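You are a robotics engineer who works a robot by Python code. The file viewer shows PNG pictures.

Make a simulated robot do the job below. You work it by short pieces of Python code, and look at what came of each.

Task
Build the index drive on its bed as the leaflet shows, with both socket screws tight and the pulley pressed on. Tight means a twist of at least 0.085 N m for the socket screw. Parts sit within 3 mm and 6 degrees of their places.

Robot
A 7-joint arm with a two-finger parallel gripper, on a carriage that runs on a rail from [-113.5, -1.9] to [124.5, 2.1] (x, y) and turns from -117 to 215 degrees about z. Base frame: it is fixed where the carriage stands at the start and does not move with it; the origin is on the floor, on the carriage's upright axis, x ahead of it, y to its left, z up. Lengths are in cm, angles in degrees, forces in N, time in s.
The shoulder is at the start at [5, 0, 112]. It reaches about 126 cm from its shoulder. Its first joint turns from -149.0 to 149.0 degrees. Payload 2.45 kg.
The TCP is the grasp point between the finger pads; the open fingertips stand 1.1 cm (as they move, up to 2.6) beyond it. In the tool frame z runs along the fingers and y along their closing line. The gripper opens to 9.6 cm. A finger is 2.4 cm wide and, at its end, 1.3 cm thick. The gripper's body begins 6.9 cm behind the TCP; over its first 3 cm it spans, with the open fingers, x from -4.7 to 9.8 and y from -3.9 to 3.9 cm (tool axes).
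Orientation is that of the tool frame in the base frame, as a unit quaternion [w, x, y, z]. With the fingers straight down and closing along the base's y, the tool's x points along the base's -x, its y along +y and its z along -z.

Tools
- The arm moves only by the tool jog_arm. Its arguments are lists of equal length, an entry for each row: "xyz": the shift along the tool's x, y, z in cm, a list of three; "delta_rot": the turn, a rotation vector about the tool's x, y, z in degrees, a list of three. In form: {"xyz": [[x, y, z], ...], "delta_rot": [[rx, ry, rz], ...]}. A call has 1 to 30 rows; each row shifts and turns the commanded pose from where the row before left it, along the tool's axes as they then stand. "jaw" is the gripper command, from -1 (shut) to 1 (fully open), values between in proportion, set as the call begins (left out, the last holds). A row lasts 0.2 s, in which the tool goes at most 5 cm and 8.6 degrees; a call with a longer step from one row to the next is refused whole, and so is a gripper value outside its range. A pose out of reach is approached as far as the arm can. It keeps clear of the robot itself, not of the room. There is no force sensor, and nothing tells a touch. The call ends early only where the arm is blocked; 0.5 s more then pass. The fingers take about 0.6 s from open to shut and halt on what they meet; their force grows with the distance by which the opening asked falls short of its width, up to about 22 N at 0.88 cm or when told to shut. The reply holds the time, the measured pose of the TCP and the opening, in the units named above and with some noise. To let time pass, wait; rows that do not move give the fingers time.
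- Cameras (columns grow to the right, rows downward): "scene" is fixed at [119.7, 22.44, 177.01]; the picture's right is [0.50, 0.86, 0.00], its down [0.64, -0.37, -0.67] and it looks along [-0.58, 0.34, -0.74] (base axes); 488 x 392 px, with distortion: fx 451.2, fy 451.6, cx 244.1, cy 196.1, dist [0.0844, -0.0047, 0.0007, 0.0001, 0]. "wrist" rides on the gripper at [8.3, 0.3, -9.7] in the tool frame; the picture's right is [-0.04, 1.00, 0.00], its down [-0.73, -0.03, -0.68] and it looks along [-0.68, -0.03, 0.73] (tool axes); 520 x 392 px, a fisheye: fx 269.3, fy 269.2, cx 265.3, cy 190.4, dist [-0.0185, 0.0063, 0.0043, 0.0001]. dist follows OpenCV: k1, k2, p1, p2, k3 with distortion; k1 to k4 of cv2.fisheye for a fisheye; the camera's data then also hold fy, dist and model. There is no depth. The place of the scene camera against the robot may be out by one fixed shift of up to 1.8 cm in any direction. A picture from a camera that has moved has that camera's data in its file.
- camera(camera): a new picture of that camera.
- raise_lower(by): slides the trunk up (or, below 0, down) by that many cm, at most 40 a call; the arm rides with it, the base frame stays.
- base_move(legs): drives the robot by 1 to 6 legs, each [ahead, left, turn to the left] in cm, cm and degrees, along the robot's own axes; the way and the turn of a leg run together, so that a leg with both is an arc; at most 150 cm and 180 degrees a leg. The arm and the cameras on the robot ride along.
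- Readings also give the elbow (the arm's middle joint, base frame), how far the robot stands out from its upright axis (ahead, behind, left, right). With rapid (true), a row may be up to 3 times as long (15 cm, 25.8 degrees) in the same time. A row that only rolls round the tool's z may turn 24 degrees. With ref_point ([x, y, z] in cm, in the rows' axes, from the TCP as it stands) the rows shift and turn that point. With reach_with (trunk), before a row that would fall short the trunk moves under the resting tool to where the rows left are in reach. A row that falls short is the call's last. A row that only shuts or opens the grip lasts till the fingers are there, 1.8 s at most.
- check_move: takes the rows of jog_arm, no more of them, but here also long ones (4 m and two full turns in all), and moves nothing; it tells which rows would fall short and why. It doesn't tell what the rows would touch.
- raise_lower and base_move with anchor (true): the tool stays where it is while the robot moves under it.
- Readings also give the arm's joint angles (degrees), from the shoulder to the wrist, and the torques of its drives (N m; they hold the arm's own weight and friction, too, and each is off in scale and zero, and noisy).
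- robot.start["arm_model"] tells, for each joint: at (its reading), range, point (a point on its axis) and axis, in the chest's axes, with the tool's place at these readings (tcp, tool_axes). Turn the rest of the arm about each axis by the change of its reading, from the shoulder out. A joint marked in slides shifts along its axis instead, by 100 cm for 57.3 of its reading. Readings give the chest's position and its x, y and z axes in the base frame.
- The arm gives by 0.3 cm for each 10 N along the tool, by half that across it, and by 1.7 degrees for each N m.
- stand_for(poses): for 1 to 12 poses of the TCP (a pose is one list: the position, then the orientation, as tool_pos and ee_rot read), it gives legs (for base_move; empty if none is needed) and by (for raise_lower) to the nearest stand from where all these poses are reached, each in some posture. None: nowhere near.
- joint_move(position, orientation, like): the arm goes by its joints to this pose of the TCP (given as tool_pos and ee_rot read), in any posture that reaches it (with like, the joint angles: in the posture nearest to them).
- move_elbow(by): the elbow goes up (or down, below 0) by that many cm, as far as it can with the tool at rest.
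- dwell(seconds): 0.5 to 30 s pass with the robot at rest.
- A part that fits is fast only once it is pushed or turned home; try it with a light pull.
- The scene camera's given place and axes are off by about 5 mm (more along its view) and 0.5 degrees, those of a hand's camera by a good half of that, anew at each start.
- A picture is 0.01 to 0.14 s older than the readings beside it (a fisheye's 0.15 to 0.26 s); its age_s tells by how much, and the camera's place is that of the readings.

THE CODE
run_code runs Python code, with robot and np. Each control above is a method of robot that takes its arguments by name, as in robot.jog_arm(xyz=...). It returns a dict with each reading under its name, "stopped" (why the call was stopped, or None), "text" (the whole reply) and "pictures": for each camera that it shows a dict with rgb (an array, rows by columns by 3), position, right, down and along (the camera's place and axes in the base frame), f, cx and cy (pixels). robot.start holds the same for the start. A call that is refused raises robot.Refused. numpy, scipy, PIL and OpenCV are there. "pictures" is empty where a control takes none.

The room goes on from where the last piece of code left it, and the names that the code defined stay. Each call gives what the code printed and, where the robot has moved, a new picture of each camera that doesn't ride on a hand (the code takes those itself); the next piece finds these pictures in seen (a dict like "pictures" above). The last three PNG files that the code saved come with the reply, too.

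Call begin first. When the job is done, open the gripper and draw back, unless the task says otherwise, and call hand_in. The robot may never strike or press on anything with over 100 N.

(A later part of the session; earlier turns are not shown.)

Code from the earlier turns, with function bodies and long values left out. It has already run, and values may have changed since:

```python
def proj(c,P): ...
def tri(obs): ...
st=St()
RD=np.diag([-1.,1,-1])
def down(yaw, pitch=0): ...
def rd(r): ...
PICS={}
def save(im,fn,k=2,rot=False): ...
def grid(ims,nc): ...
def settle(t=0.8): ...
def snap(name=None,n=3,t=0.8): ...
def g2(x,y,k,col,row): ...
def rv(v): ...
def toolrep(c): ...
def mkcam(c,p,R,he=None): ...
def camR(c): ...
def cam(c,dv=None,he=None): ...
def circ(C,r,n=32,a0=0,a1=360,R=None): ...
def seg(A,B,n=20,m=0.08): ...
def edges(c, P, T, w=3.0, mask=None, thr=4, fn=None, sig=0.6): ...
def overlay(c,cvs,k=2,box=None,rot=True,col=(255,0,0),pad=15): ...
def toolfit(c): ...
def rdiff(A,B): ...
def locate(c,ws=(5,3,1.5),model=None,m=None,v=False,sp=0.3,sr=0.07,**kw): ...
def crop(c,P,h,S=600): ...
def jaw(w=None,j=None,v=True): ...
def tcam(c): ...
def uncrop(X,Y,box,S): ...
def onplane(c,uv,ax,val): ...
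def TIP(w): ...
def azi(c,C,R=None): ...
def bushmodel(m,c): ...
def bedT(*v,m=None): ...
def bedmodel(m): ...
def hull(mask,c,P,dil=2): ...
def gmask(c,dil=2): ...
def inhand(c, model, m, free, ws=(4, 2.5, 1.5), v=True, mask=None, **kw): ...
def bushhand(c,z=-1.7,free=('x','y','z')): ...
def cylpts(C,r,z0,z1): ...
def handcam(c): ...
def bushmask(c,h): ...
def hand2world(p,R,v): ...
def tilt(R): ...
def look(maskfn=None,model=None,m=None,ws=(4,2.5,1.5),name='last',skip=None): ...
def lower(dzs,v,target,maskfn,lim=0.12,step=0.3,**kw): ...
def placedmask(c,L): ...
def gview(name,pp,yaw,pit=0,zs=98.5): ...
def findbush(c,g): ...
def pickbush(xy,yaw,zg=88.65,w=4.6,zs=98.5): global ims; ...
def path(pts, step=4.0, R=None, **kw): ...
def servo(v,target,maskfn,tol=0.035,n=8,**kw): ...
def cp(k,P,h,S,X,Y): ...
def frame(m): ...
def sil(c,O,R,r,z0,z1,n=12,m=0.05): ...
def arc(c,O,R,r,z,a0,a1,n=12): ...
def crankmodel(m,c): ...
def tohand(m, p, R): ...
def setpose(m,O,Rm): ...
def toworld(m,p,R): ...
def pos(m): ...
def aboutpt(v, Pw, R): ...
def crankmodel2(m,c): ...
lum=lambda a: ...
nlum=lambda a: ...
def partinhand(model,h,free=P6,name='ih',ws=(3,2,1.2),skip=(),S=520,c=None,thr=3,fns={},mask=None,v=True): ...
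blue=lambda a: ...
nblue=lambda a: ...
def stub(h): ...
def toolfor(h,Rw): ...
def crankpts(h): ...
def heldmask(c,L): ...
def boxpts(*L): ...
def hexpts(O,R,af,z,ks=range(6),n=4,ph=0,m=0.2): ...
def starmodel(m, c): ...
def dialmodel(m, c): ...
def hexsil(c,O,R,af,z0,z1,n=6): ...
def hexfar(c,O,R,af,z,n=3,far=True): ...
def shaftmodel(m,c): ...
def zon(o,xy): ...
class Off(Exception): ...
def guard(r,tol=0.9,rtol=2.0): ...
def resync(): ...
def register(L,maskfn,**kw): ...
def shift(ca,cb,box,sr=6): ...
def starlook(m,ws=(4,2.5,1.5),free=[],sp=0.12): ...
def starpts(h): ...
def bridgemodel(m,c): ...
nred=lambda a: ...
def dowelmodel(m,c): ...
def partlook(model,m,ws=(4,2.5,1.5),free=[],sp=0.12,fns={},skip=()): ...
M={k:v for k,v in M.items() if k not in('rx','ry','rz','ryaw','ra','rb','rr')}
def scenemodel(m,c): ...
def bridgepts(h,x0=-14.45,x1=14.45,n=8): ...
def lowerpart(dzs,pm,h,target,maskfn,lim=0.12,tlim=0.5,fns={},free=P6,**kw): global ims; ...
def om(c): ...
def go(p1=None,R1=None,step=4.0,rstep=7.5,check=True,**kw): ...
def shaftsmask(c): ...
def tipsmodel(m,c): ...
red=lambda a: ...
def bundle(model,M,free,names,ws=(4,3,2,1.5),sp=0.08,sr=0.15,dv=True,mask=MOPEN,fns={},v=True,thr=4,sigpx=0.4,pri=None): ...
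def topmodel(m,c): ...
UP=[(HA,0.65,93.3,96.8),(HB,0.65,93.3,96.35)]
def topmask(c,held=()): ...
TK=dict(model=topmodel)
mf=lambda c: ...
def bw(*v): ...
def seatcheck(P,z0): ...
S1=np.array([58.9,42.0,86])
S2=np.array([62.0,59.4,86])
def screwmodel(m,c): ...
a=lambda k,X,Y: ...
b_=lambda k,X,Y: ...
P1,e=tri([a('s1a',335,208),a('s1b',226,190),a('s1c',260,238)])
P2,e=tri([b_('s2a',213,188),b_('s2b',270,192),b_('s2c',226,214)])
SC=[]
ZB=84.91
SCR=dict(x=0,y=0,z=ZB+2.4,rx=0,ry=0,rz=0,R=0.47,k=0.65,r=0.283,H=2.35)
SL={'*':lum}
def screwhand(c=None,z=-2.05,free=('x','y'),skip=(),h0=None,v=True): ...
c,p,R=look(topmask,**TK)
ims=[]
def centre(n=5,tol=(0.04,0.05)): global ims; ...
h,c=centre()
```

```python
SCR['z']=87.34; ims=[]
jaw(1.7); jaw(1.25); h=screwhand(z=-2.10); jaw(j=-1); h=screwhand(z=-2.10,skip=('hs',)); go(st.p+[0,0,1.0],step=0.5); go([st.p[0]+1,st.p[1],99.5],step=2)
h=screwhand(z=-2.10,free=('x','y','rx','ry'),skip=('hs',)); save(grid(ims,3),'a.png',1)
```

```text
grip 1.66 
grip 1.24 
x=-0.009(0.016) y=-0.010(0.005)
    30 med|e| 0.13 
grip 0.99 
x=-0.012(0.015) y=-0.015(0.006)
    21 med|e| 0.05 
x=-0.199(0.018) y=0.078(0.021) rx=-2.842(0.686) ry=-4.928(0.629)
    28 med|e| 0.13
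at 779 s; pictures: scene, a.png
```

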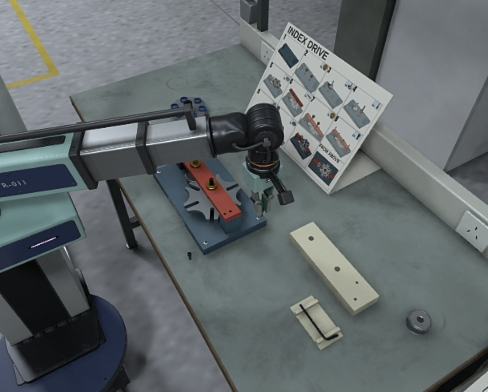

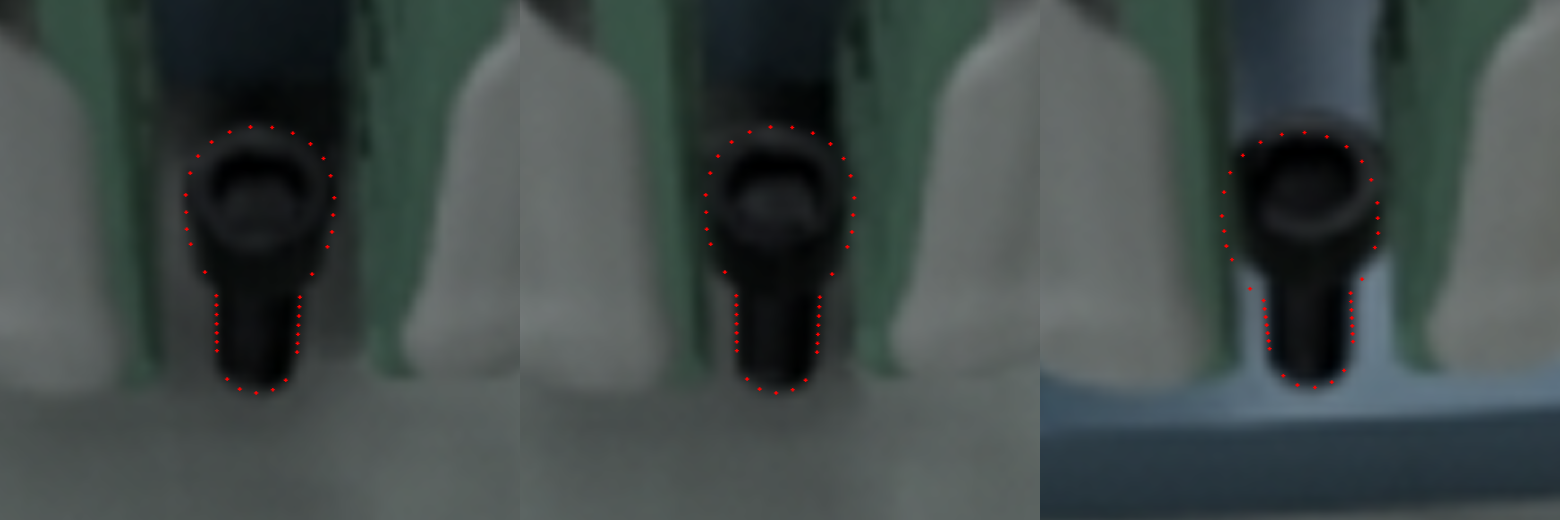

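```python
SR=bw(13,0,0); SLh=bw(-13,0,0); print(SR,SLh)
go([SR[0],SR[1],99.5]); go([SR[0],SR[1],SR[2]+4.5+0.9],step=1)
ims=[]; h0=dict(SCR); h0.update(x=-0.01,y=0,z=-2.10)
c=snap(); h=partinhand(screwmodel,h0,['x','y','rx','ry'],fns={'*':lambda a:a[...,0]},c=c,skip=('hs',),ws=(1.5,1.2,1.0),thr=2); print(pos(h)-frame(h)[:,2]*2.4)
h=partinhand(screwmodel,h0,['x','y'],fns={'*':lambda a:a[...,0]},c=c,skip=('hs',),ws=(1.5,1.2,1.0),thr=2)
v=[h['x'],h['y'],-4.5]; mf=lambda c:topmask(c,[cylpts((0,0),0.5,-2.1,-2.7),cylpts((0,0),0.3,-2.1,-4.5)])
c,p,R=servo(v,SR+[0,0,0.3],mf,tol=0.025,n=10,**TK); print(st.sd)
save(overlay(c,topmodel(M,cam(c)),2),'a.png',1); save(grid(ims+[crop(c,SR+[0,0,1],28,520)],3),'b.png',1)
```

```text
[57.532 53.995 93.54 ] [31.538 53.463 93.54 ]
x=-0.023(0.014) y=-0.006(0.016) rx=-0.404(0.535) ry=-0.809(0.685)
    28 med|e| 0.07 
[ 0.01  -0.023 -4.5  ]
x=-0.013(0.010) y=-0.016(0.006)
    27 med|e| 0.07 
  servo err [0.024 0.108 0.645] tilt [ 0.14 -0.38]
  servo err [ 0.038  0.001 -0.062] tilt [ 0.14 -0.39]
  servo err [-0.032  0.016 -0.039] tilt [ 0.13 -0.31]
  servo err [-0.042  0.017 -0.074] tilt [ 0.14 -0.32]
  servo err [-0.015  0.007 -0.097] tilt [ 0.16 -0.33]
[0.013 0.013 0.021 0.056 0.058 0.047]
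at 788 s; pictures: scene, a.png, b.png
```

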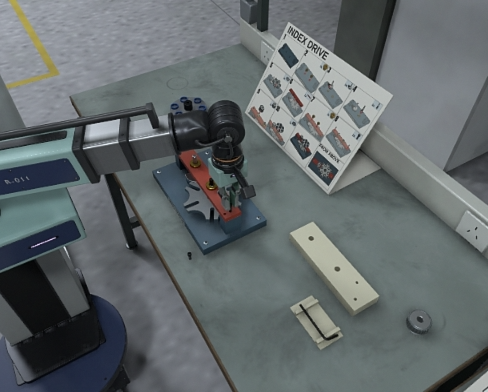

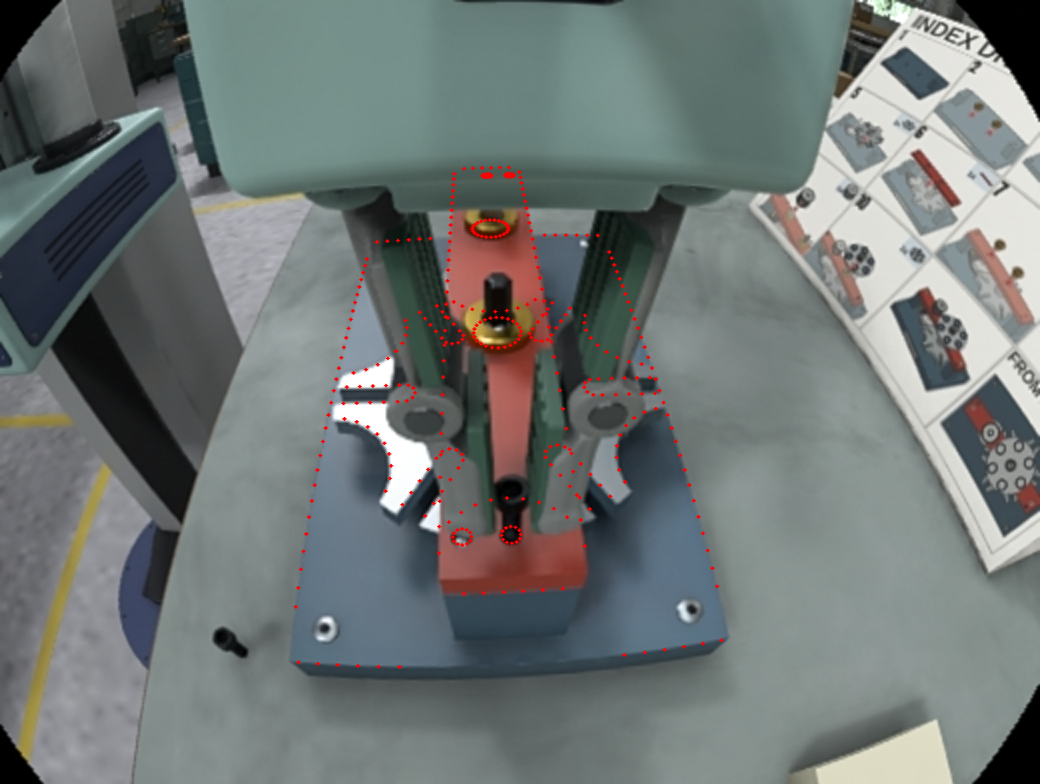

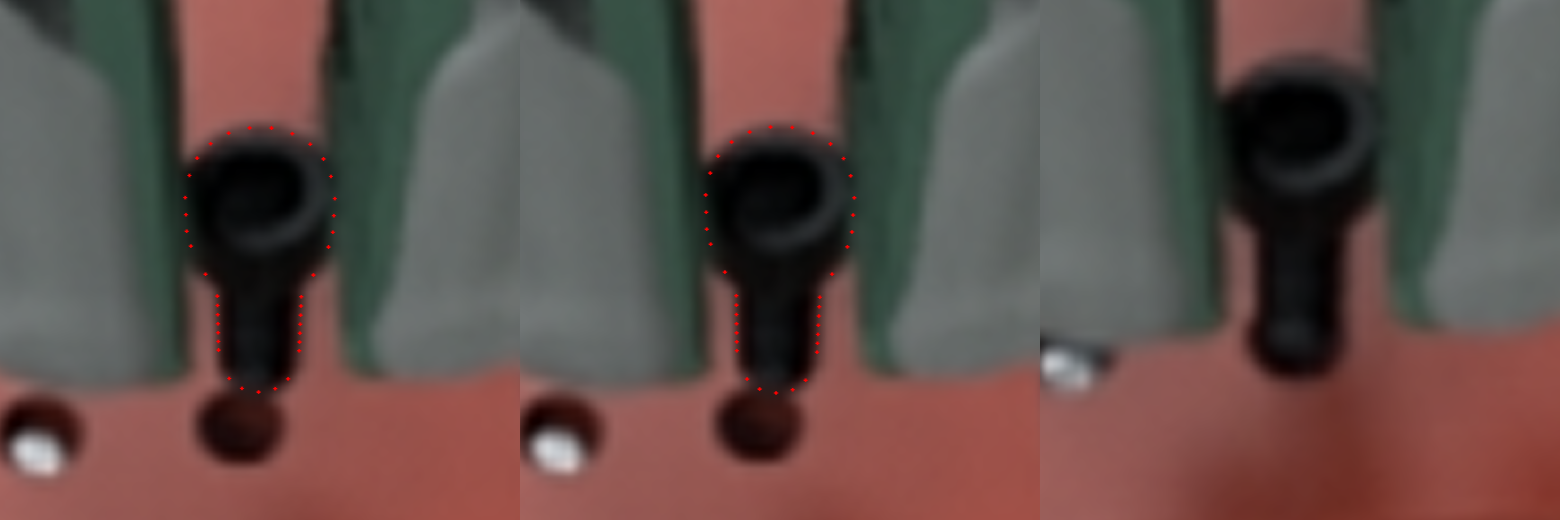

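```python
cref=c; uh=proj(handcam(c),[0,0,-2.2]); HBOX=(uh[0]-7,uh[1]-11,uh[0]+7,uh[1]+11)
c,p,R=lower([0.2,0.12,0.15,0.25,0.25,0.2,0.15,0.12,0.12,0.12,0.12],v,SR,mf,lim=0.12,**TK); print(shift(cref,c,HBOX))
save(crop(c,SR+[0,0,1],28,520),'b.png',1)
```

```text
down 0.20 pt [-0.019  0.011  0.004] lag -0.001 tilt [ 0.14 -0.32] tq 19.31 grip 0.99
  down 0.12 pt [-0.021  0.015 -0.089] lag 0.025 tilt [ 0.1  -0.42] tq 19.42 grip 0.99
  down 0.15 pt [-0.012  0.013 -0.188] lag 0.077 tilt [ 0.08 -0.36] tq 19.34 grip 0.99
  down 0.25 pt [-0.007  0.013 -0.475] lag 0.040 tilt [ 0.12 -0.39] tq 19.89 grip 0.99
  down 0.25 pt [-0.005  0.014 -0.695] lag 0.070 tilt [ 0.1  -0.36] tq 19.63 grip 0.99
  down 0.20 pt [-0.001  0.017 -0.882] lag 0.083 tilt [ 0.06 -0.42] tq 19.84 grip 0.99
  down 0.15 pt [-0.004  0.016 -0.996] lag 0.119 tilt [ 0.12 -0.38] tq 19.91 grip 0.99
  down 0.12 pt [ 0.012  0.002 -1.168] lag 0.067 tilt [ 0.04 -0.32] tq 19.43 grip 0.99
  down 0.12 pt [ 0.007 -0.016 -1.28 ] lag 0.075 tilt [ 0.11 -0.39] tq 19.0 grip 0.99
  down 0.12 pt [ 0.008 -0.012 -1.276] lag 0.199 tilt [ 0.16 -0.41] tq 16.29 grip 0.99
  contact
(array([-0.375, -0.25 ]), 0.953)
at 800 s; pictures: scene, b.png
```

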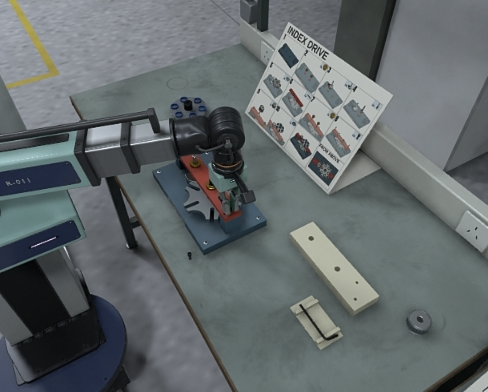

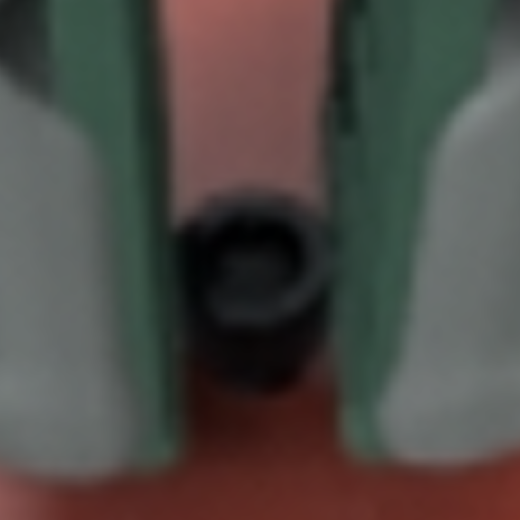

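```python
def roll(deg,step=20,rtol=6):
    n=int(np.ceil(abs(deg)/step)); r=rd(robot.jog_arm(xyz=[[0,0,0]]*n,delta_rot=[[0,0,deg/n]]*n)); st.R=st.R@rv([0,0,deg]); guard(r,0.9,rtol); return r
def yawof(R): f=-R[:,0]; return np.degrees(np.arctan2(f[1],f[0]))
def tq(n=4):
    T=[st.last['joint torques']]+[settle(0.5)['joint torques'] for i in range(n-1)]; return np.mean(T,0)
def report(tag='',n=4):
    c,p,R=look(mf,**TK); T=tq(n); print(tag,'J7 %.1f'%st.last['joint angles'][6],'tcp-hole',p-HOLE,'p-cmd',p-st.p,'rot',rdiff(R,st.R).round(2),'T2 %.2f T7 %.3f'%(T[1],T[6]),'grip',st.last['grip_width']); return c,p,R
HOLE=SR; report('start')
for i in range(3):
    roll(90,15); c,p,R=report('turned')
save(crop(c,SR+[0,0,1],28,520),'b.png',1)
```

```text
start J7 -112.7 tcp-hole [-0.036 -0.044  3.225] p-cmd [-0.014  0.074  0.088] rot [ 0.16 -0.41  0.2 ] T2 16.62 T7 -0.190 grip 0.99
turned J7 -22.3 tcp-hole [-0.021  0.063  3.17 ] p-cmd [0.    0.18  0.032] rot [-0.14 -0.33 -0.15] T2 17.96 T7 -0.208 grip 0.99
turned J7 67.4 tcp-hole [ 0.05  -0.023  3.188] p-cmd [0.071 0.095 0.05 ] rot [-0.15 -0.28  0.17] T2 17.67 T7 -0.185 grip 0.99
turned J7 157.7 tcp-hole [ 0.018 -0.062  3.186] p-cmd [0.039 0.056 0.048] rot [ 0.08 -0.25 -0.22] T2 17.93 T7 -0.220 grip 0.99
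at 814 s; pictures: scene, b.png
```

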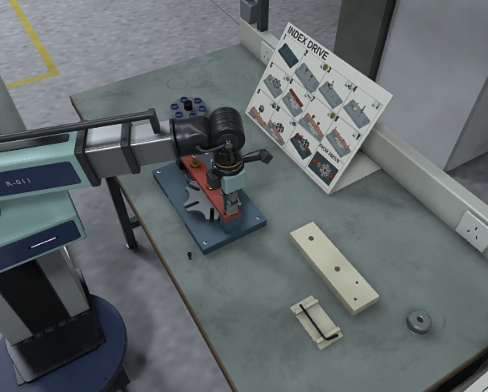

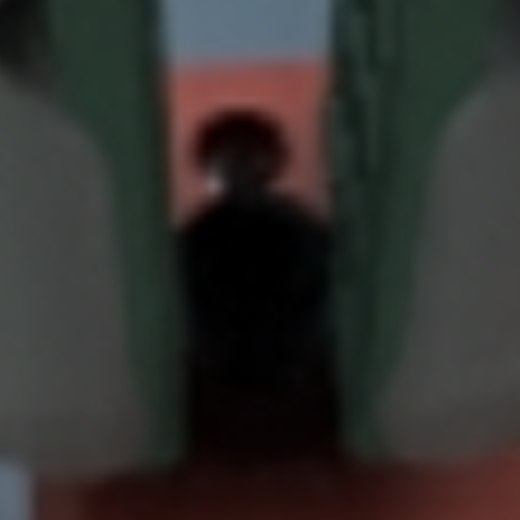

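```python
def headmodel(m,c):
    O=pos(m); I=np.eye(3); return dict(top=arc(c,O,I,0.46,-0.03,100,260,12),hs=sil(c,O,I,0.475,-0.5,-0.1,3),hb=arc(c,O,I,0.47,-0.6,-60,60,7))
redc=lambda a:a[...,0]
def headz(c,z0,free=('z',)):
    d=dict(c); d['mask']=gmask(c,1); d['skip']=('hb',)
    m=bundle(headmodel,dict(x=HOLE[0],y=HOLE[1],z=z0),list(free),[d],dv=False,fns={'*':redc},ws=(4,2,1.2),thr=2,v=False); return m,overlay(d,headmodel(m,cam(d)),390,'auto',pad=10)
def back(j7=-165,w=2.2):
    jaw(w,v=False); roll(j7-st.last['joint angles'][6],23)
go(st.p+[0,0,0.06]); back()
c,p,R=look(mf,**TK); m,im=headz(c,p[2]-2.1); print('head above bridge',m['z']-HOLE[2],'tcp',p-HOLE); ims=[im]; HZ=[m['z']-HOLE[2]]
jaw(1.3,v=False); jaw(j=-1); go(st.p-[0,0,0.14]); report('pushed',2)
roll(165,15); report('half',2); roll(165,15); report('end',2)
go(st.p+[0,0,0.04]); back()
c,p,R=look(mf,**TK); m,im=headz(c,p[2]-2.1); print('head above bridge',m['z']-HOLE[2],'tcp',p-HOLE); ims+=[im]; HZ+=[m['z']-HOLE[2]]
save(grid(ims,2),'a.png',1.5)
```

```text
head above bridge 1.0610795851131911 tcp [-0.048  0.043  3.183]
grip 0.96 
pushed J7 -164.8 tcp-hole [ 0.018 -0.007  3.143] p-cmd [0.04  0.111 0.085] rot [ 0.06 -0.39  0.19] T2 18.27 T7 -0.175 grip 0.96
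half J7 0.2 tcp-hole [ 0.024 -0.022  3.122] p-cmd [0.046 0.095 0.064] rot [ 0.08 -0.27  0.1 ] T2 18.25 T7 -0.220 grip 0.9
end J7 165.1 tcp-hole [ 0.028 -0.015  3.114] p-cmd [0.05  0.103 0.056] rot [-0.03 -0.34  0.21] T2 18.08 T7 -0.150 grip 0.9
head above bridge 0.9766726421451324 tcp [-0.016 -0.007  3.068]
at 837 s; pictures: scene, a.png
```

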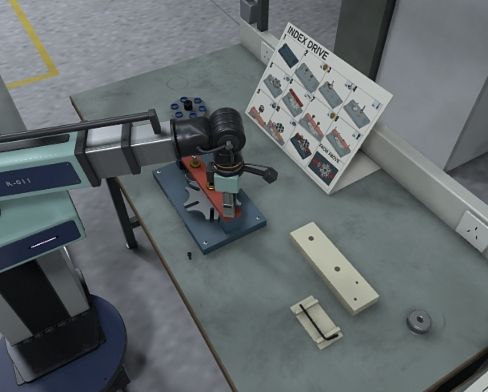

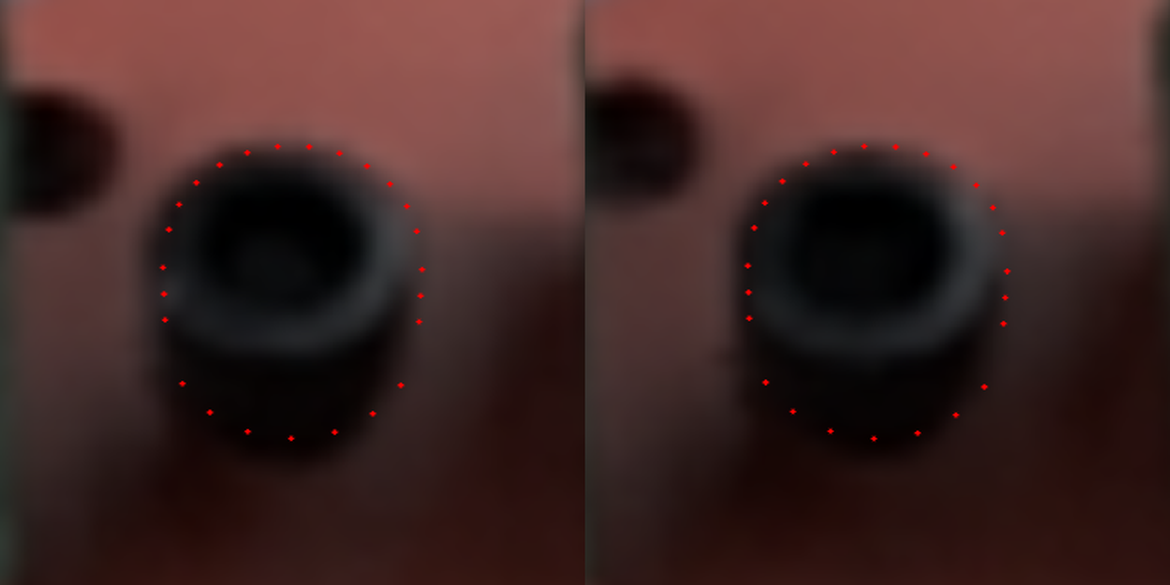

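```python
def stroke(parts=(110,110,110),stop=0.07):
    global ims
    c,p,R=look(mf,**TK); want=HOLE[2]+max(HZ[-1]+2.09,2.70); dz=want-p[2]
    if abs(dz)>0.04: go(st.p+[0,0,dz])
    jaw(1.3,v=False); jaw(j=-1,v=False); T0=tq(4)[6]; go(st.p-[0,0,0.09]); out=[]
    for a in parts:
        r=roll(a,15); t1=r['joint torques'][6]; T=tq(4); out.append((round(t1,2),round(T[6],3),round(T[1],1),st.last['grip_width']))
        if T[6]+0.19>stop: break
    print('T0 %.3f'%T0,out,'J7',st.last['joint angles'][6])
    back(); c,p,R=look(mf,**TK); m,im=headz(c,p[2]-2.1); HZ.append(m['z']-HOLE[2]); ims.append(im); print('  head above bridge %.3f'%HZ[-1],'tcp',p-HOLE)
ims=[]
for i in range(3): stroke()
save(grid(ims,3),'a.png',1.2)
```

```text
T0 -0.230 [(-0.09, np.float64(-0.212), np.float64(17.9), 0.99), (-0.13, np.float64(-0.192), np.float64(18.5), 0.99), (-0.19, np.float64(-0.235), np.float64(19.7), 0.99)] J7 165.3
  head above bridge 0.905 tcp [-0.073  0.026  3.005]
T0 -0.195 [(-0.15, np.float64(-0.215), np.float64(18.1), 0.87), (-0.2, np.float64(-0.213), np.float64(18.3), 0.87), (-0.17, np.float64(-0.195), np.float64(18.3), 0.87)] J7 165.0
  head above bridge 0.771 tcp [0.008 0.032 2.879]
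T0 -0.210 [(-0.15, np.float64(-0.198), np.float64(20.2), 1.0), (-0.16, np.float64(-0.18), np.float64(19.5), 1.0), (-0.17, np.float64(-0.16), np.float64(19.7), 1.0)] J7 165.5
  head above bridge 0.705 tcp [-0.036  0.028  2.807]
at 901 s; pictures: scene, a.png
```

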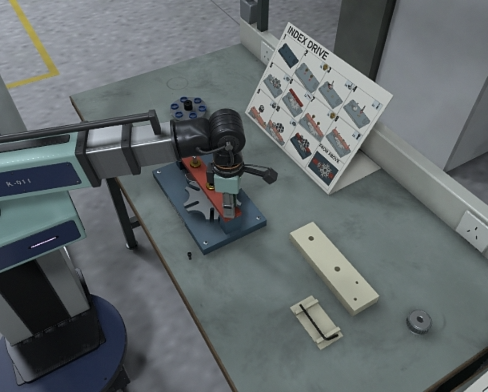

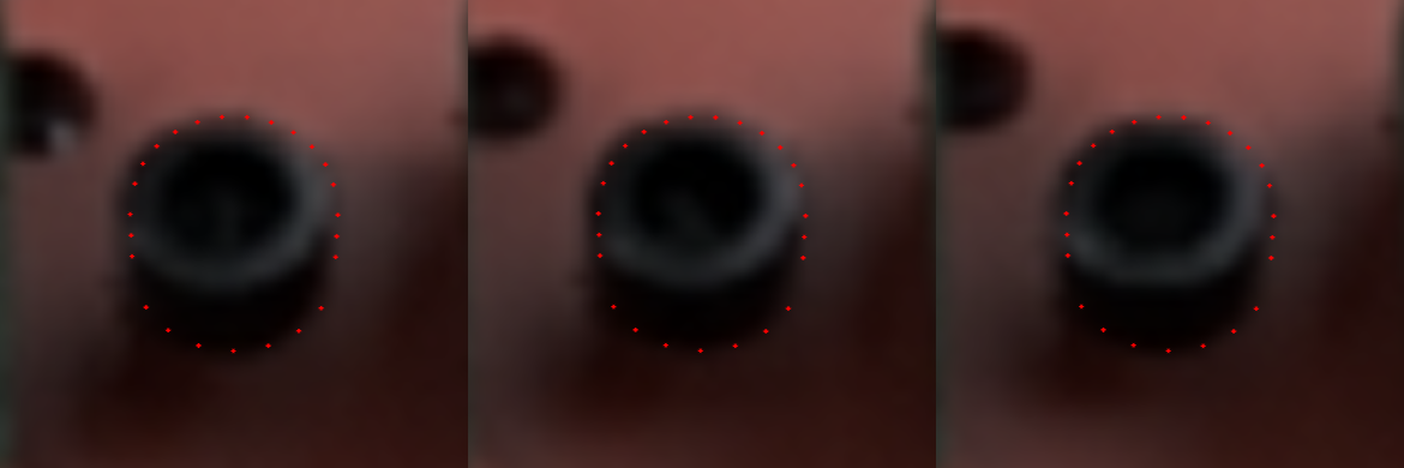

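```python
def stroke(parts=(110,110,110),stop=0.07,n=4):
    global ims
    c,p,R=look(mf,**TK); want=HOLE[2]+max(HZ[-1]+2.09,2.76); dz=want-p[2]
    if abs(dz)>0.04: go(st.p+[0,0,dz])
    jaw(1.3,v=False); jaw(j=-1,v=False); T0=tq(n)[6]; go(st.p-[0,0,0.07]); print('T0 %.3f'%T0)
    for a in parts:
        r=roll(a,15); t1=r['joint torques'][6]; T=tq(n); print('   J7 %.1f t1 %.2f T7 %.3f T2 %.1f grip %.2f'%(st.last['joint angles'][6],t1,T[6],T[1],st.last['grip_width']))
        if abs(T[6]+0.195)>stop: return True
    back(); c,p,R=look(mf,**TK); m,im=headz(c,p[2]-2.1); HZ.append(m['z']-HOLE[2]); ims.append(im); print('  head above bridge %.3f'%HZ[-1],'tcp',p-HOLE)
ims=[]
if not stroke((55,)*6,n=6): stroke((55,)*6,n=6)
```

```text
T0 -0.205
   J7 -110.3 t1 -0.19 T7 -0.195 T2 18.2 grip 0.89
   J7 -55.2 t1 -0.14 T7 -0.193 T2 17.8 grip 0.89
   J7 -0.1 t1 -0.20 T7 -0.228 T2 18.0 grip 0.89
   J7 55.1 t1 -0.06 T7 -0.147 T2 17.9 grip 0.89
   J7 110.0 t1 -0.20 T7 -0.218 T2 18.1 grip 0.98
   J7 164.8 t1 -0.04 T7 -0.158 T2 17.9 grip 1.00
  head above bridge 0.665 tcp [-0.018  0.012  2.777]
T0 -0.200
   J7 -110.0 t1 -0.14 T7 -0.187 T2 18.5 grip 0.87
   J7 -54.9 t1 -0.22 T7 -0.207 T2 18.0 grip 0.94
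   J7 0.2 t1 -0.15 T7 -0.188 T2 18.1 grip 0.95
   J7 55.1 t1 -0.18 T7 -0.195 T2 18.2 grip 0.95
   J7 110.2 t1 -0.11 T7 -0.192 T2 17.9 grip 1.00
   J7 164.9 t1 -0.16 T7 -0.167 T2 18.0 grip 1.00
  head above bridge 0.607 tcp [-0.031  0.014  2.694]
at 972 s; pictures: scene
```

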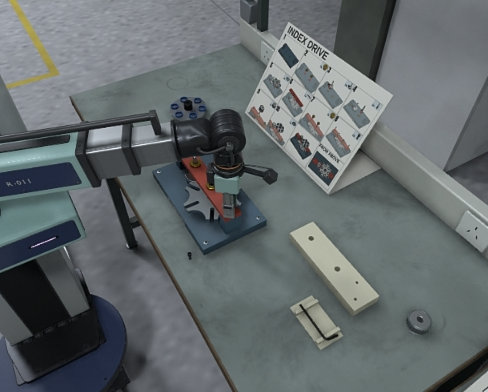

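```python
def to_yaw(y,z=None):
    # turn by rolling only, without passing the joint's end
    j=st.last['joint angles']; want=-(y+j[0]); want=(want+180)%360-180; roll(want-j[6],23); go(R1=down(y))
go(st.p+[0,0,4],step=1.5); UP.append((SR,0.5,93.5,94.2)); to_yaw(90)
go([59.5,41.68,100],down(90)); jaw(2.6); go([59.5,41.68,91],step=2); go([59.5,41.60,89.45],step=0.6)
def centre(n=6,tol=(0.04,0.05)):
    global ims
    offs=[]
    for i in range(n):
        c,p,R=look(topmask,**TK); ims=[]; h=screwhand(dict(c),z=SCR['z']-p[2],v=False); print('  hand',pos(h),'tilt',tilt(R).round(2),p-st.p)
        if abs(h['x'])<tol[0] and abs(h['y'])<tol[1]: break
        offs.append(st.p+st.R@RD@[h['x'],h['y'],0]); t=np.mean(offs[-3:],0)
        if i<n-1: path([t+[0.15*(-1)**i,0,0.2],t],step=0.3)
    return h,c
h,c=centre(); save(overlay(c,topmodel(M,cam(c)),2),'a.png',1); save(ims[0],'b.png',1)
```

```text
grip 2.6 
  hand [ 0.077  0.047 -2.023] tilt [ 0.09 -0.09] [ 0.014  0.081 -0.087]
  hand [-0.082 -0.008 -1.945] tilt [0.11 0.01] [-0.077  0.172 -0.165]
  hand [-0.011  0.003 -2.028] tilt [ 0.08 -0.07] [ 0.032  0.137 -0.082]
at 983 s; pictures: scene, a.png, b.png
```

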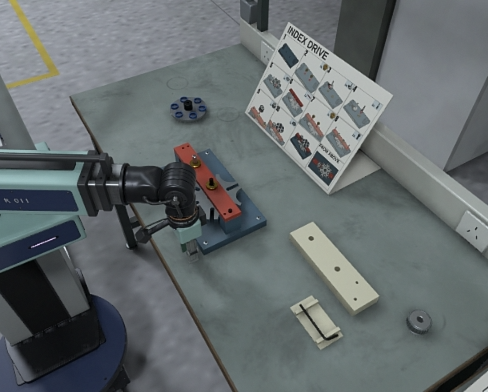

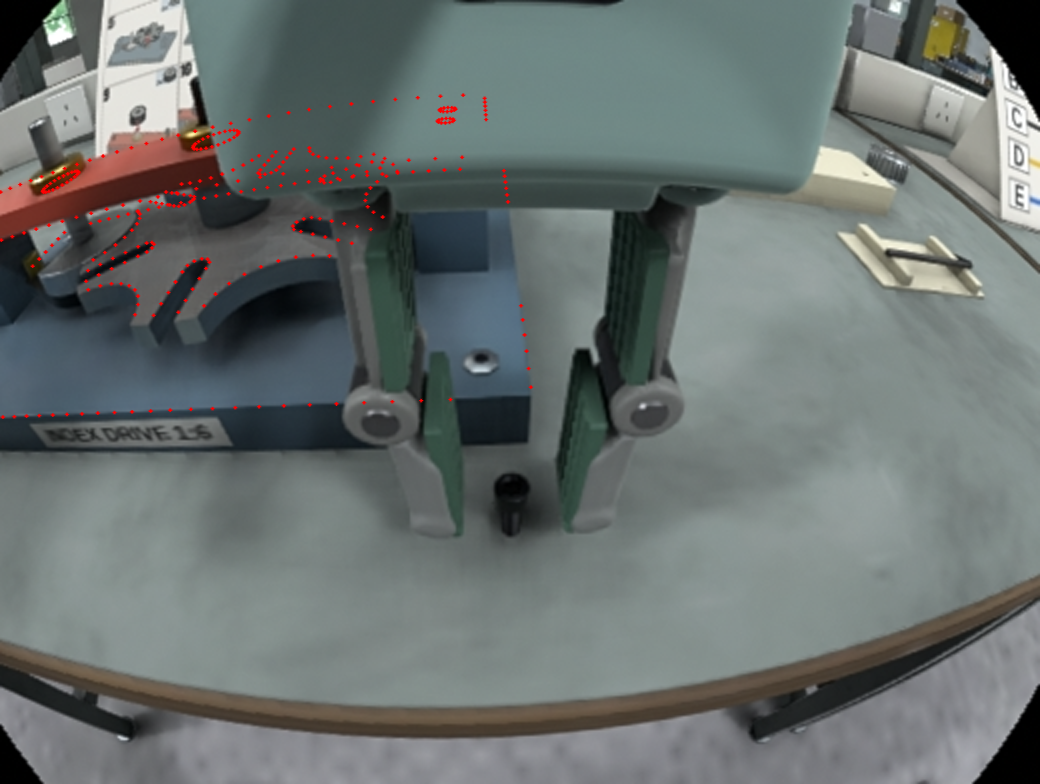

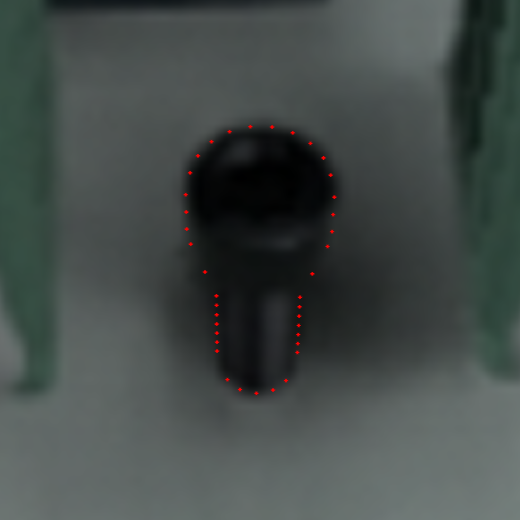

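```python
ims=[]; jaw(1.7); jaw(1.25); h=screwhand(z=-2.03); jaw(j=-1); go(st.p+[0,0,1.0],step=0.5); go([st.p[0],st.p[1],100],step=2.5)
go([45,48,103]); go([SLh[0],SLh[1],103]); go(R1=down(0)); go([SLh[0],SLh[1],SLh[2]+4.43+0.9],step=1.5)
h0=dict(SCR); h0.update(x=h['x'],y=0,z=-2.03)
c=snap(); h=partinhand(screwmodel,h0,['x','y','rx','ry'],fns={'*':redc},c=c,skip=('hs',),ws=(1.5,1.2,1.0),thr=2); print(pos(h)-frame(h)[:,2]*2.4)
h=partinhand(screwmodel,h0,['x','y'],fns={'*':redc},c=c,skip=('hs',),ws=(1.5,1.2,1.0),thr=2)
v=[h['x'],h['y'],-4.43]; HOLE=SLh
c,p,R=servo(v,HOLE+[0,0,0.3],mf,tol=0.025,n=10,**TK); print(st.sd)
save(overlay(c,topmodel(M,cam(c)),2),'a.png',1); save(grid(ims[1:]+[crop(c,HOLE+[0,0,1],28,520)],3),'b.png',1)
```

```text
grip 1.67 
grip 1.29 
x=-0.018(0.009) y=-0.004(0.005)
    39 med|e| 0.11 
grip 0.98 
x=-0.010(0.014) y=0.002(0.015) rx=-0.345(0.516) ry=0.810(0.764)
    27 med|e| 0.10 
[-0.044 -0.012 -4.43 ]
x=-0.022(0.011) y=-0.009(0.006)
    26 med|e| 0.11 
  servo err [-0.031 -0.078  0.452] tilt [ 0.04 -0.2 ]
  servo err [0.029 0.036 0.014] tilt [-0.06 -0.11]
  servo err [-0.002  0.008  0.058] tilt [-0.09 -0.14]
[0.014 0.015 0.027 0.059 0.061 0.045]
at 1000 s; pictures: scene, a.png, b.png
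```

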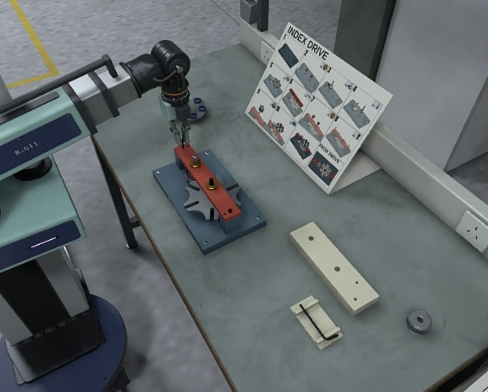

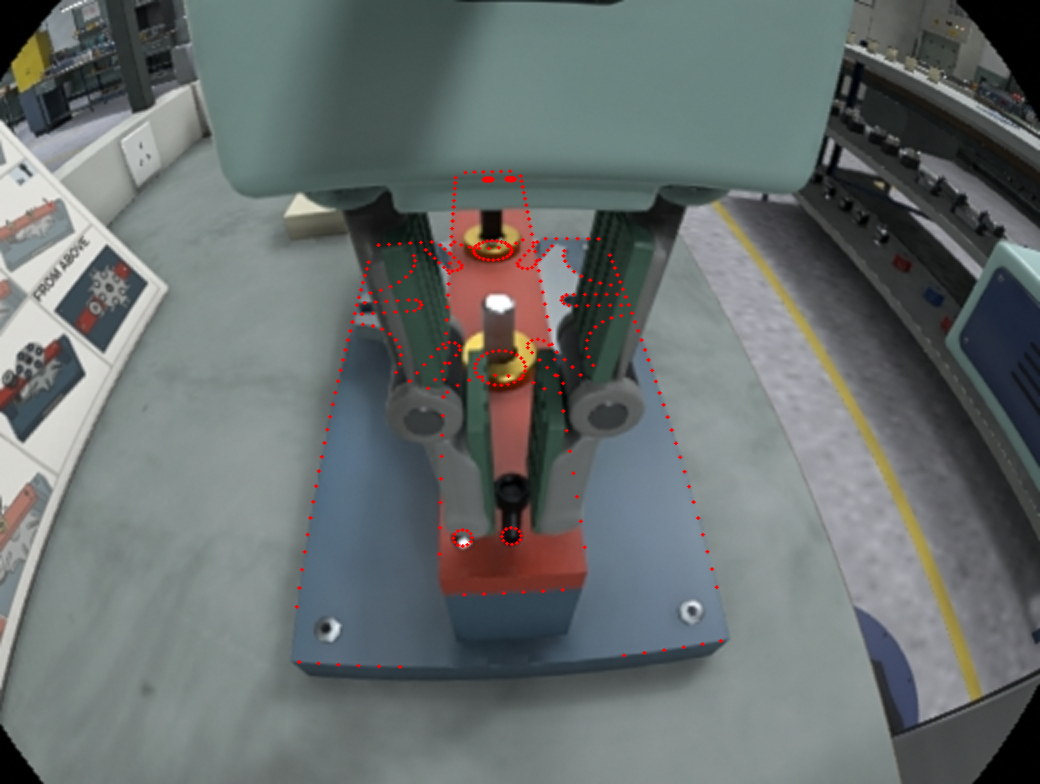

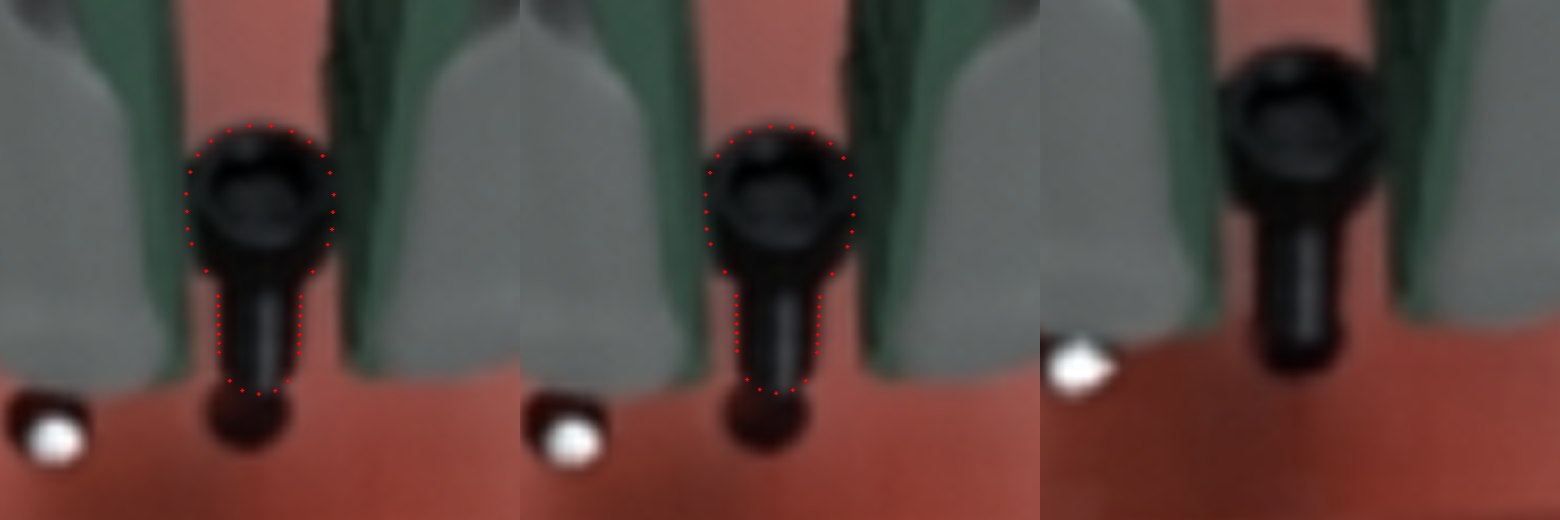

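```python
cref=c
c,p,R=lower([0.3,0.12,0.15,0.25,0.25,0.25,0.2,0.12,0.12,0.12],v,HOLE,mf,lim=0.12,**TK); print(shift(cref,c,HBOX))
save(crop(c,HOLE+[0,0,1],28,520),'b.png',1)
```

```text
down 0.30 pt [ 0.009  0.008 -0.001] lag -0.041 tilt [-0.04 -0.21] tq 18.41 grip 0.98
  down 0.12 pt [ 0.012  0.008 -0.112] lag -0.031 tilt [ 0.   -0.18] tq 18.77 grip 0.98
  down 0.15 pt [ 0.014  0.016 -0.316] lag -0.085 tilt [ 0.01 -0.15] tq 18.22 grip 0.98
  down 0.25 pt [ 0.01   0.012 -0.568] lag -0.087 tilt [-0.04 -0.09] tq 17.44 grip 0.98
  down 0.25 pt [-0.009 -0.01  -0.751] lag -0.020 tilt [-0.03 -0.21] tq 17.86 grip 0.98
  down 0.25 pt [-0.066  0.037 -1.05 ] lag -0.069 tilt [-0.01 -0.2 ] tq 17.68 grip 0.98
  down 0.20 pt [-0.039 -0.002 -1.21 ] lag -0.030 tilt [-0.1  -0.15] tq 18.49 grip 0.98
  down 0.12 pt [-0.007 -0.026 -1.35 ] lag -0.049 tilt [-0.11 -0.21] tq 18.58 grip 0.98
  down 0.12 pt [-0.01  -0.026 -1.343] lag 0.078 tilt [-0.14 -0.32] tq 17.02 grip 0.98
  down 0.12 pt [-0.004 -0.022 -1.375] lag 0.166 tilt [-0.01 -0.22] tq 15.72 grip 0.98
  contact
(array([0.   , 0.875]), 0.871)
at 1012 s; pictures: scene, b.png
```

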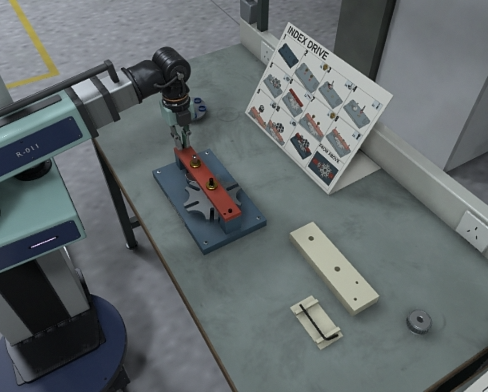

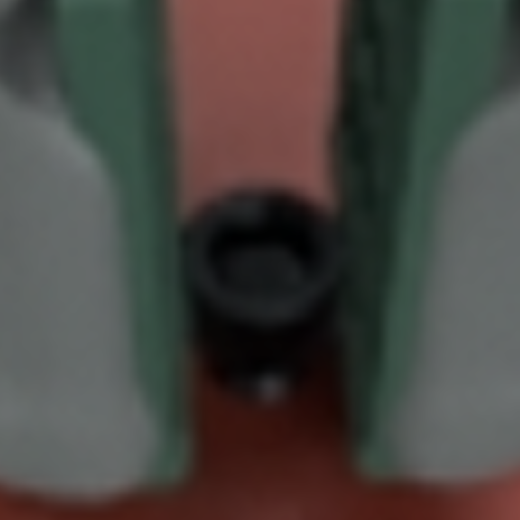

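```python
roll(165-st.last['joint angles'][6],15); report('turned',2)
go(st.p+[0,0,0.12]); back()
c,p,R=look(mf,**TK); m,im=headz(c,p[2]-2.0); print('head above bridge',m['z']-HOLE[2],'tcp',p-HOLE); ims=[im]; HZ=[m['z']-HOLE[2]]
for i in range(3): stroke((165,165),n=2,stop=0.2)
print(HZ); save(grid(ims,4),'a.png',1)
```

```text
turned J7 165.0 tcp-hole [-0.003  0.011  3.107] p-cmd [-0.02  -0.049  0.116] rot [ 0.12 -0.22  0.36] T2 15.53 T7 -0.135 grip 0.98
head above bridge 1.1101015714273217 tcp [-0.008  0.004  2.992]
T0 -0.255
   J7 0.1 t1 -0.19 T7 -0.225 T2 18.2 grip 0.90
   J7 165.5 t1 -0.14 T7 -0.145 T2 18.4 grip 0.90
  head above bridge 1.017 tcp [-0.043 -0.011  3.091]
T0 -0.205
   J7 0.3 t1 -0.18 T7 -0.175 T2 18.3 grip 1.01
   J7 164.9 t1 -0.19 T7 -0.195 T2 18.3 grip 1.01
  head above bridge 0.919 tcp [-0.012  0.009  3.085]
T0 -0.210
   J7 0.4 t1 -0.16 T7 -0.165 T2 16.6 grip 0.87
   J7 165.2 t1 -0.08 T7 -0.175 T2 17.7 grip 0.87
  head above bridge 0.816 tcp [-0.003  0.01   2.887]
[np.float64(1.1101015714273217), np.float64(1.0173411197143878), np.float64(0.9185157895613827), np.float64(0.8163477249614601)]
at 1069 s; pictures: scene, a.png
```

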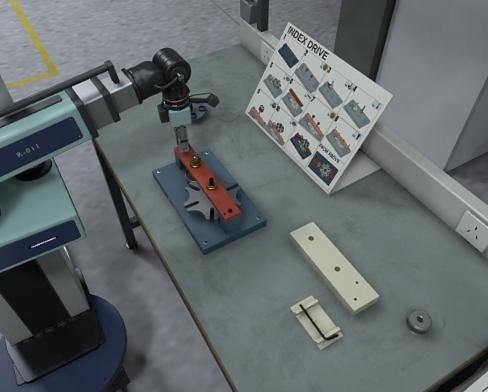

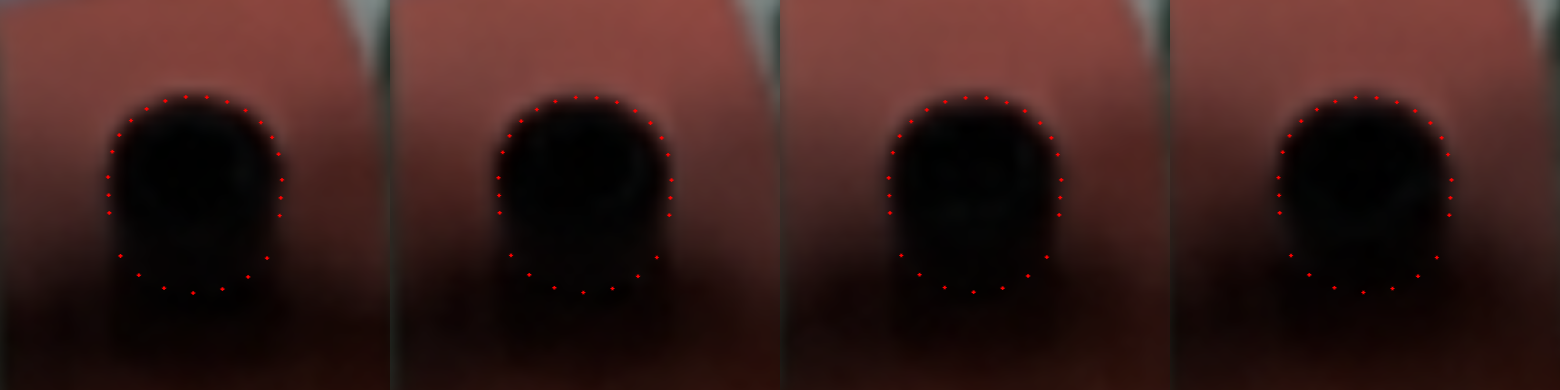

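```python
ims=[]
stroke((165,165),n=2,stop=0.2); stroke((55,)*6,n=4,stop=0.2); stroke((55,)*6,n=4,stop=0.2)
print(np.round(HZ,3)); save(grid(ims,4),'a.png',1)
```

```text
T0 -0.205
   J7 -0.2 t1 -0.10 T7 -0.170 T2 18.5 grip 0.99
   J7 164.7 t1 -0.10 T7 -0.165 T2 18.4 grip 0.99
  head above bridge 0.733 tcp [-0.     0.006  2.818]
T0 -0.232
   J7 -109.8 t1 -0.11 T7 -0.175 T2 16.9 grip 0.88
   J7 -54.6 t1 -0.08 T7 -0.203 T2 16.7 grip 0.88
   J7 0.5 t1 -0.06 T7 -0.138 T2 18.5 grip 0.88
   J7 55.4 t1 -0.18 T7 -0.212 T2 17.2 grip 0.88
   J7 110.2 t1 -0.19 T7 -0.210 T2 18.1 grip 0.88
   J7 165.3 t1 -0.24 T7 -0.205 T2 18.2 grip 0.88
  head above bridge 0.639 tcp [0.036 0.039 2.802]
T0 -0.185
   J7 -109.9 t1 -0.09 T7 -0.163 T2 16.9 grip 1.00
   J7 -54.6 t1 -0.15 T7 -0.138 T2 16.4 grip 0.88
   J7 0.3 t1 -0.02 T7 -0.128 T2 16.3 grip 1.01
   J7 55.0 t1 -0.08 T7 -0.150 T2 16.6 grip 0.96
   J7 110.3 t1 -0.11 T7 -0.135 T2 16.7 grip 0.96
   J7 165.1 t1 -0.06 T7 -0.085 T2 16.6 grip 0.94
  head above bridge 0.630 tcp [0.016 0.024 2.728]
[1.11  1.017 0.919 0.816 0.733 0.639 0.63 ]
at 1140 s; pictures: scene, a.png
```

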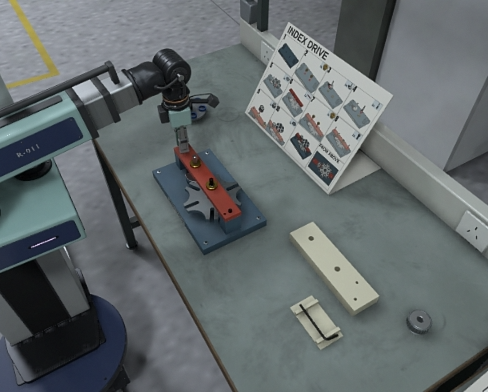

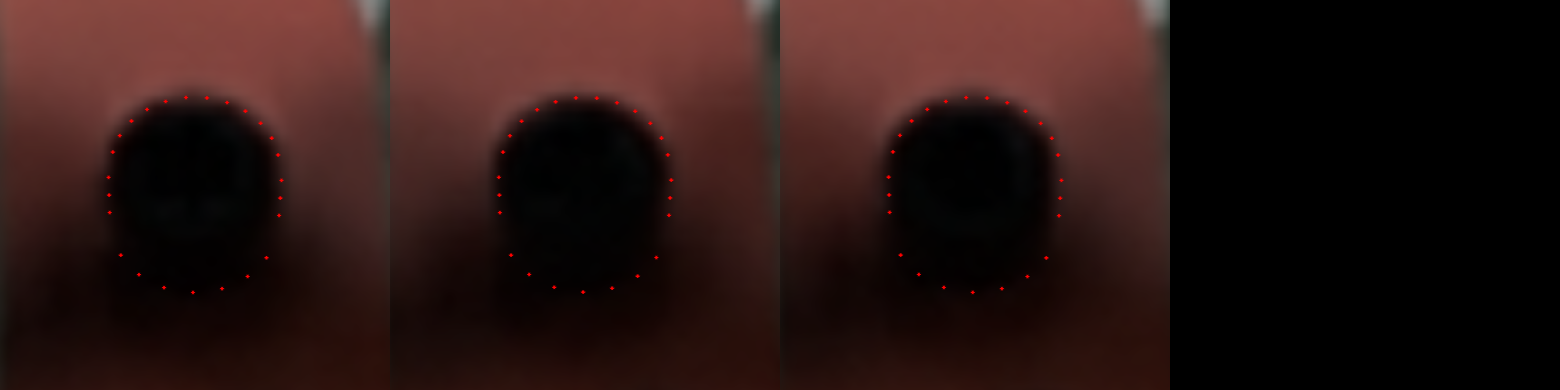

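```python
go(st.p+[0,0,6],step=2); UP.append((SLh,0.5,93.5,94.2)); to_yaw(90); jaw(9.6)
KN=[]; ims=[]
for nm,pp,yaw,pit,T in [('k0',(88,60,91),90,0,(88,58.5,86.3)),('k1',(90,58,90),180,10,(90,58.5,86.3)),('k2',(88,58,90),0,0,(88,58.5,86.3)),('k3',(88,59,91),-70,0,(88,58.5,86.3))]:
    if nm=='k2': go(st.p+[0,0,5]); go(R1=down(90))
    c=gview(nm,pp,yaw,pit,zs=(103 if nm=='k0' else 95)); ims.append(crop(c,T,120,780)); KN.append(nm)
save(grid(ims,2),'a.png',1)
```

```text
grip 9.55
at 1171 s; pictures: scene, a.png
```

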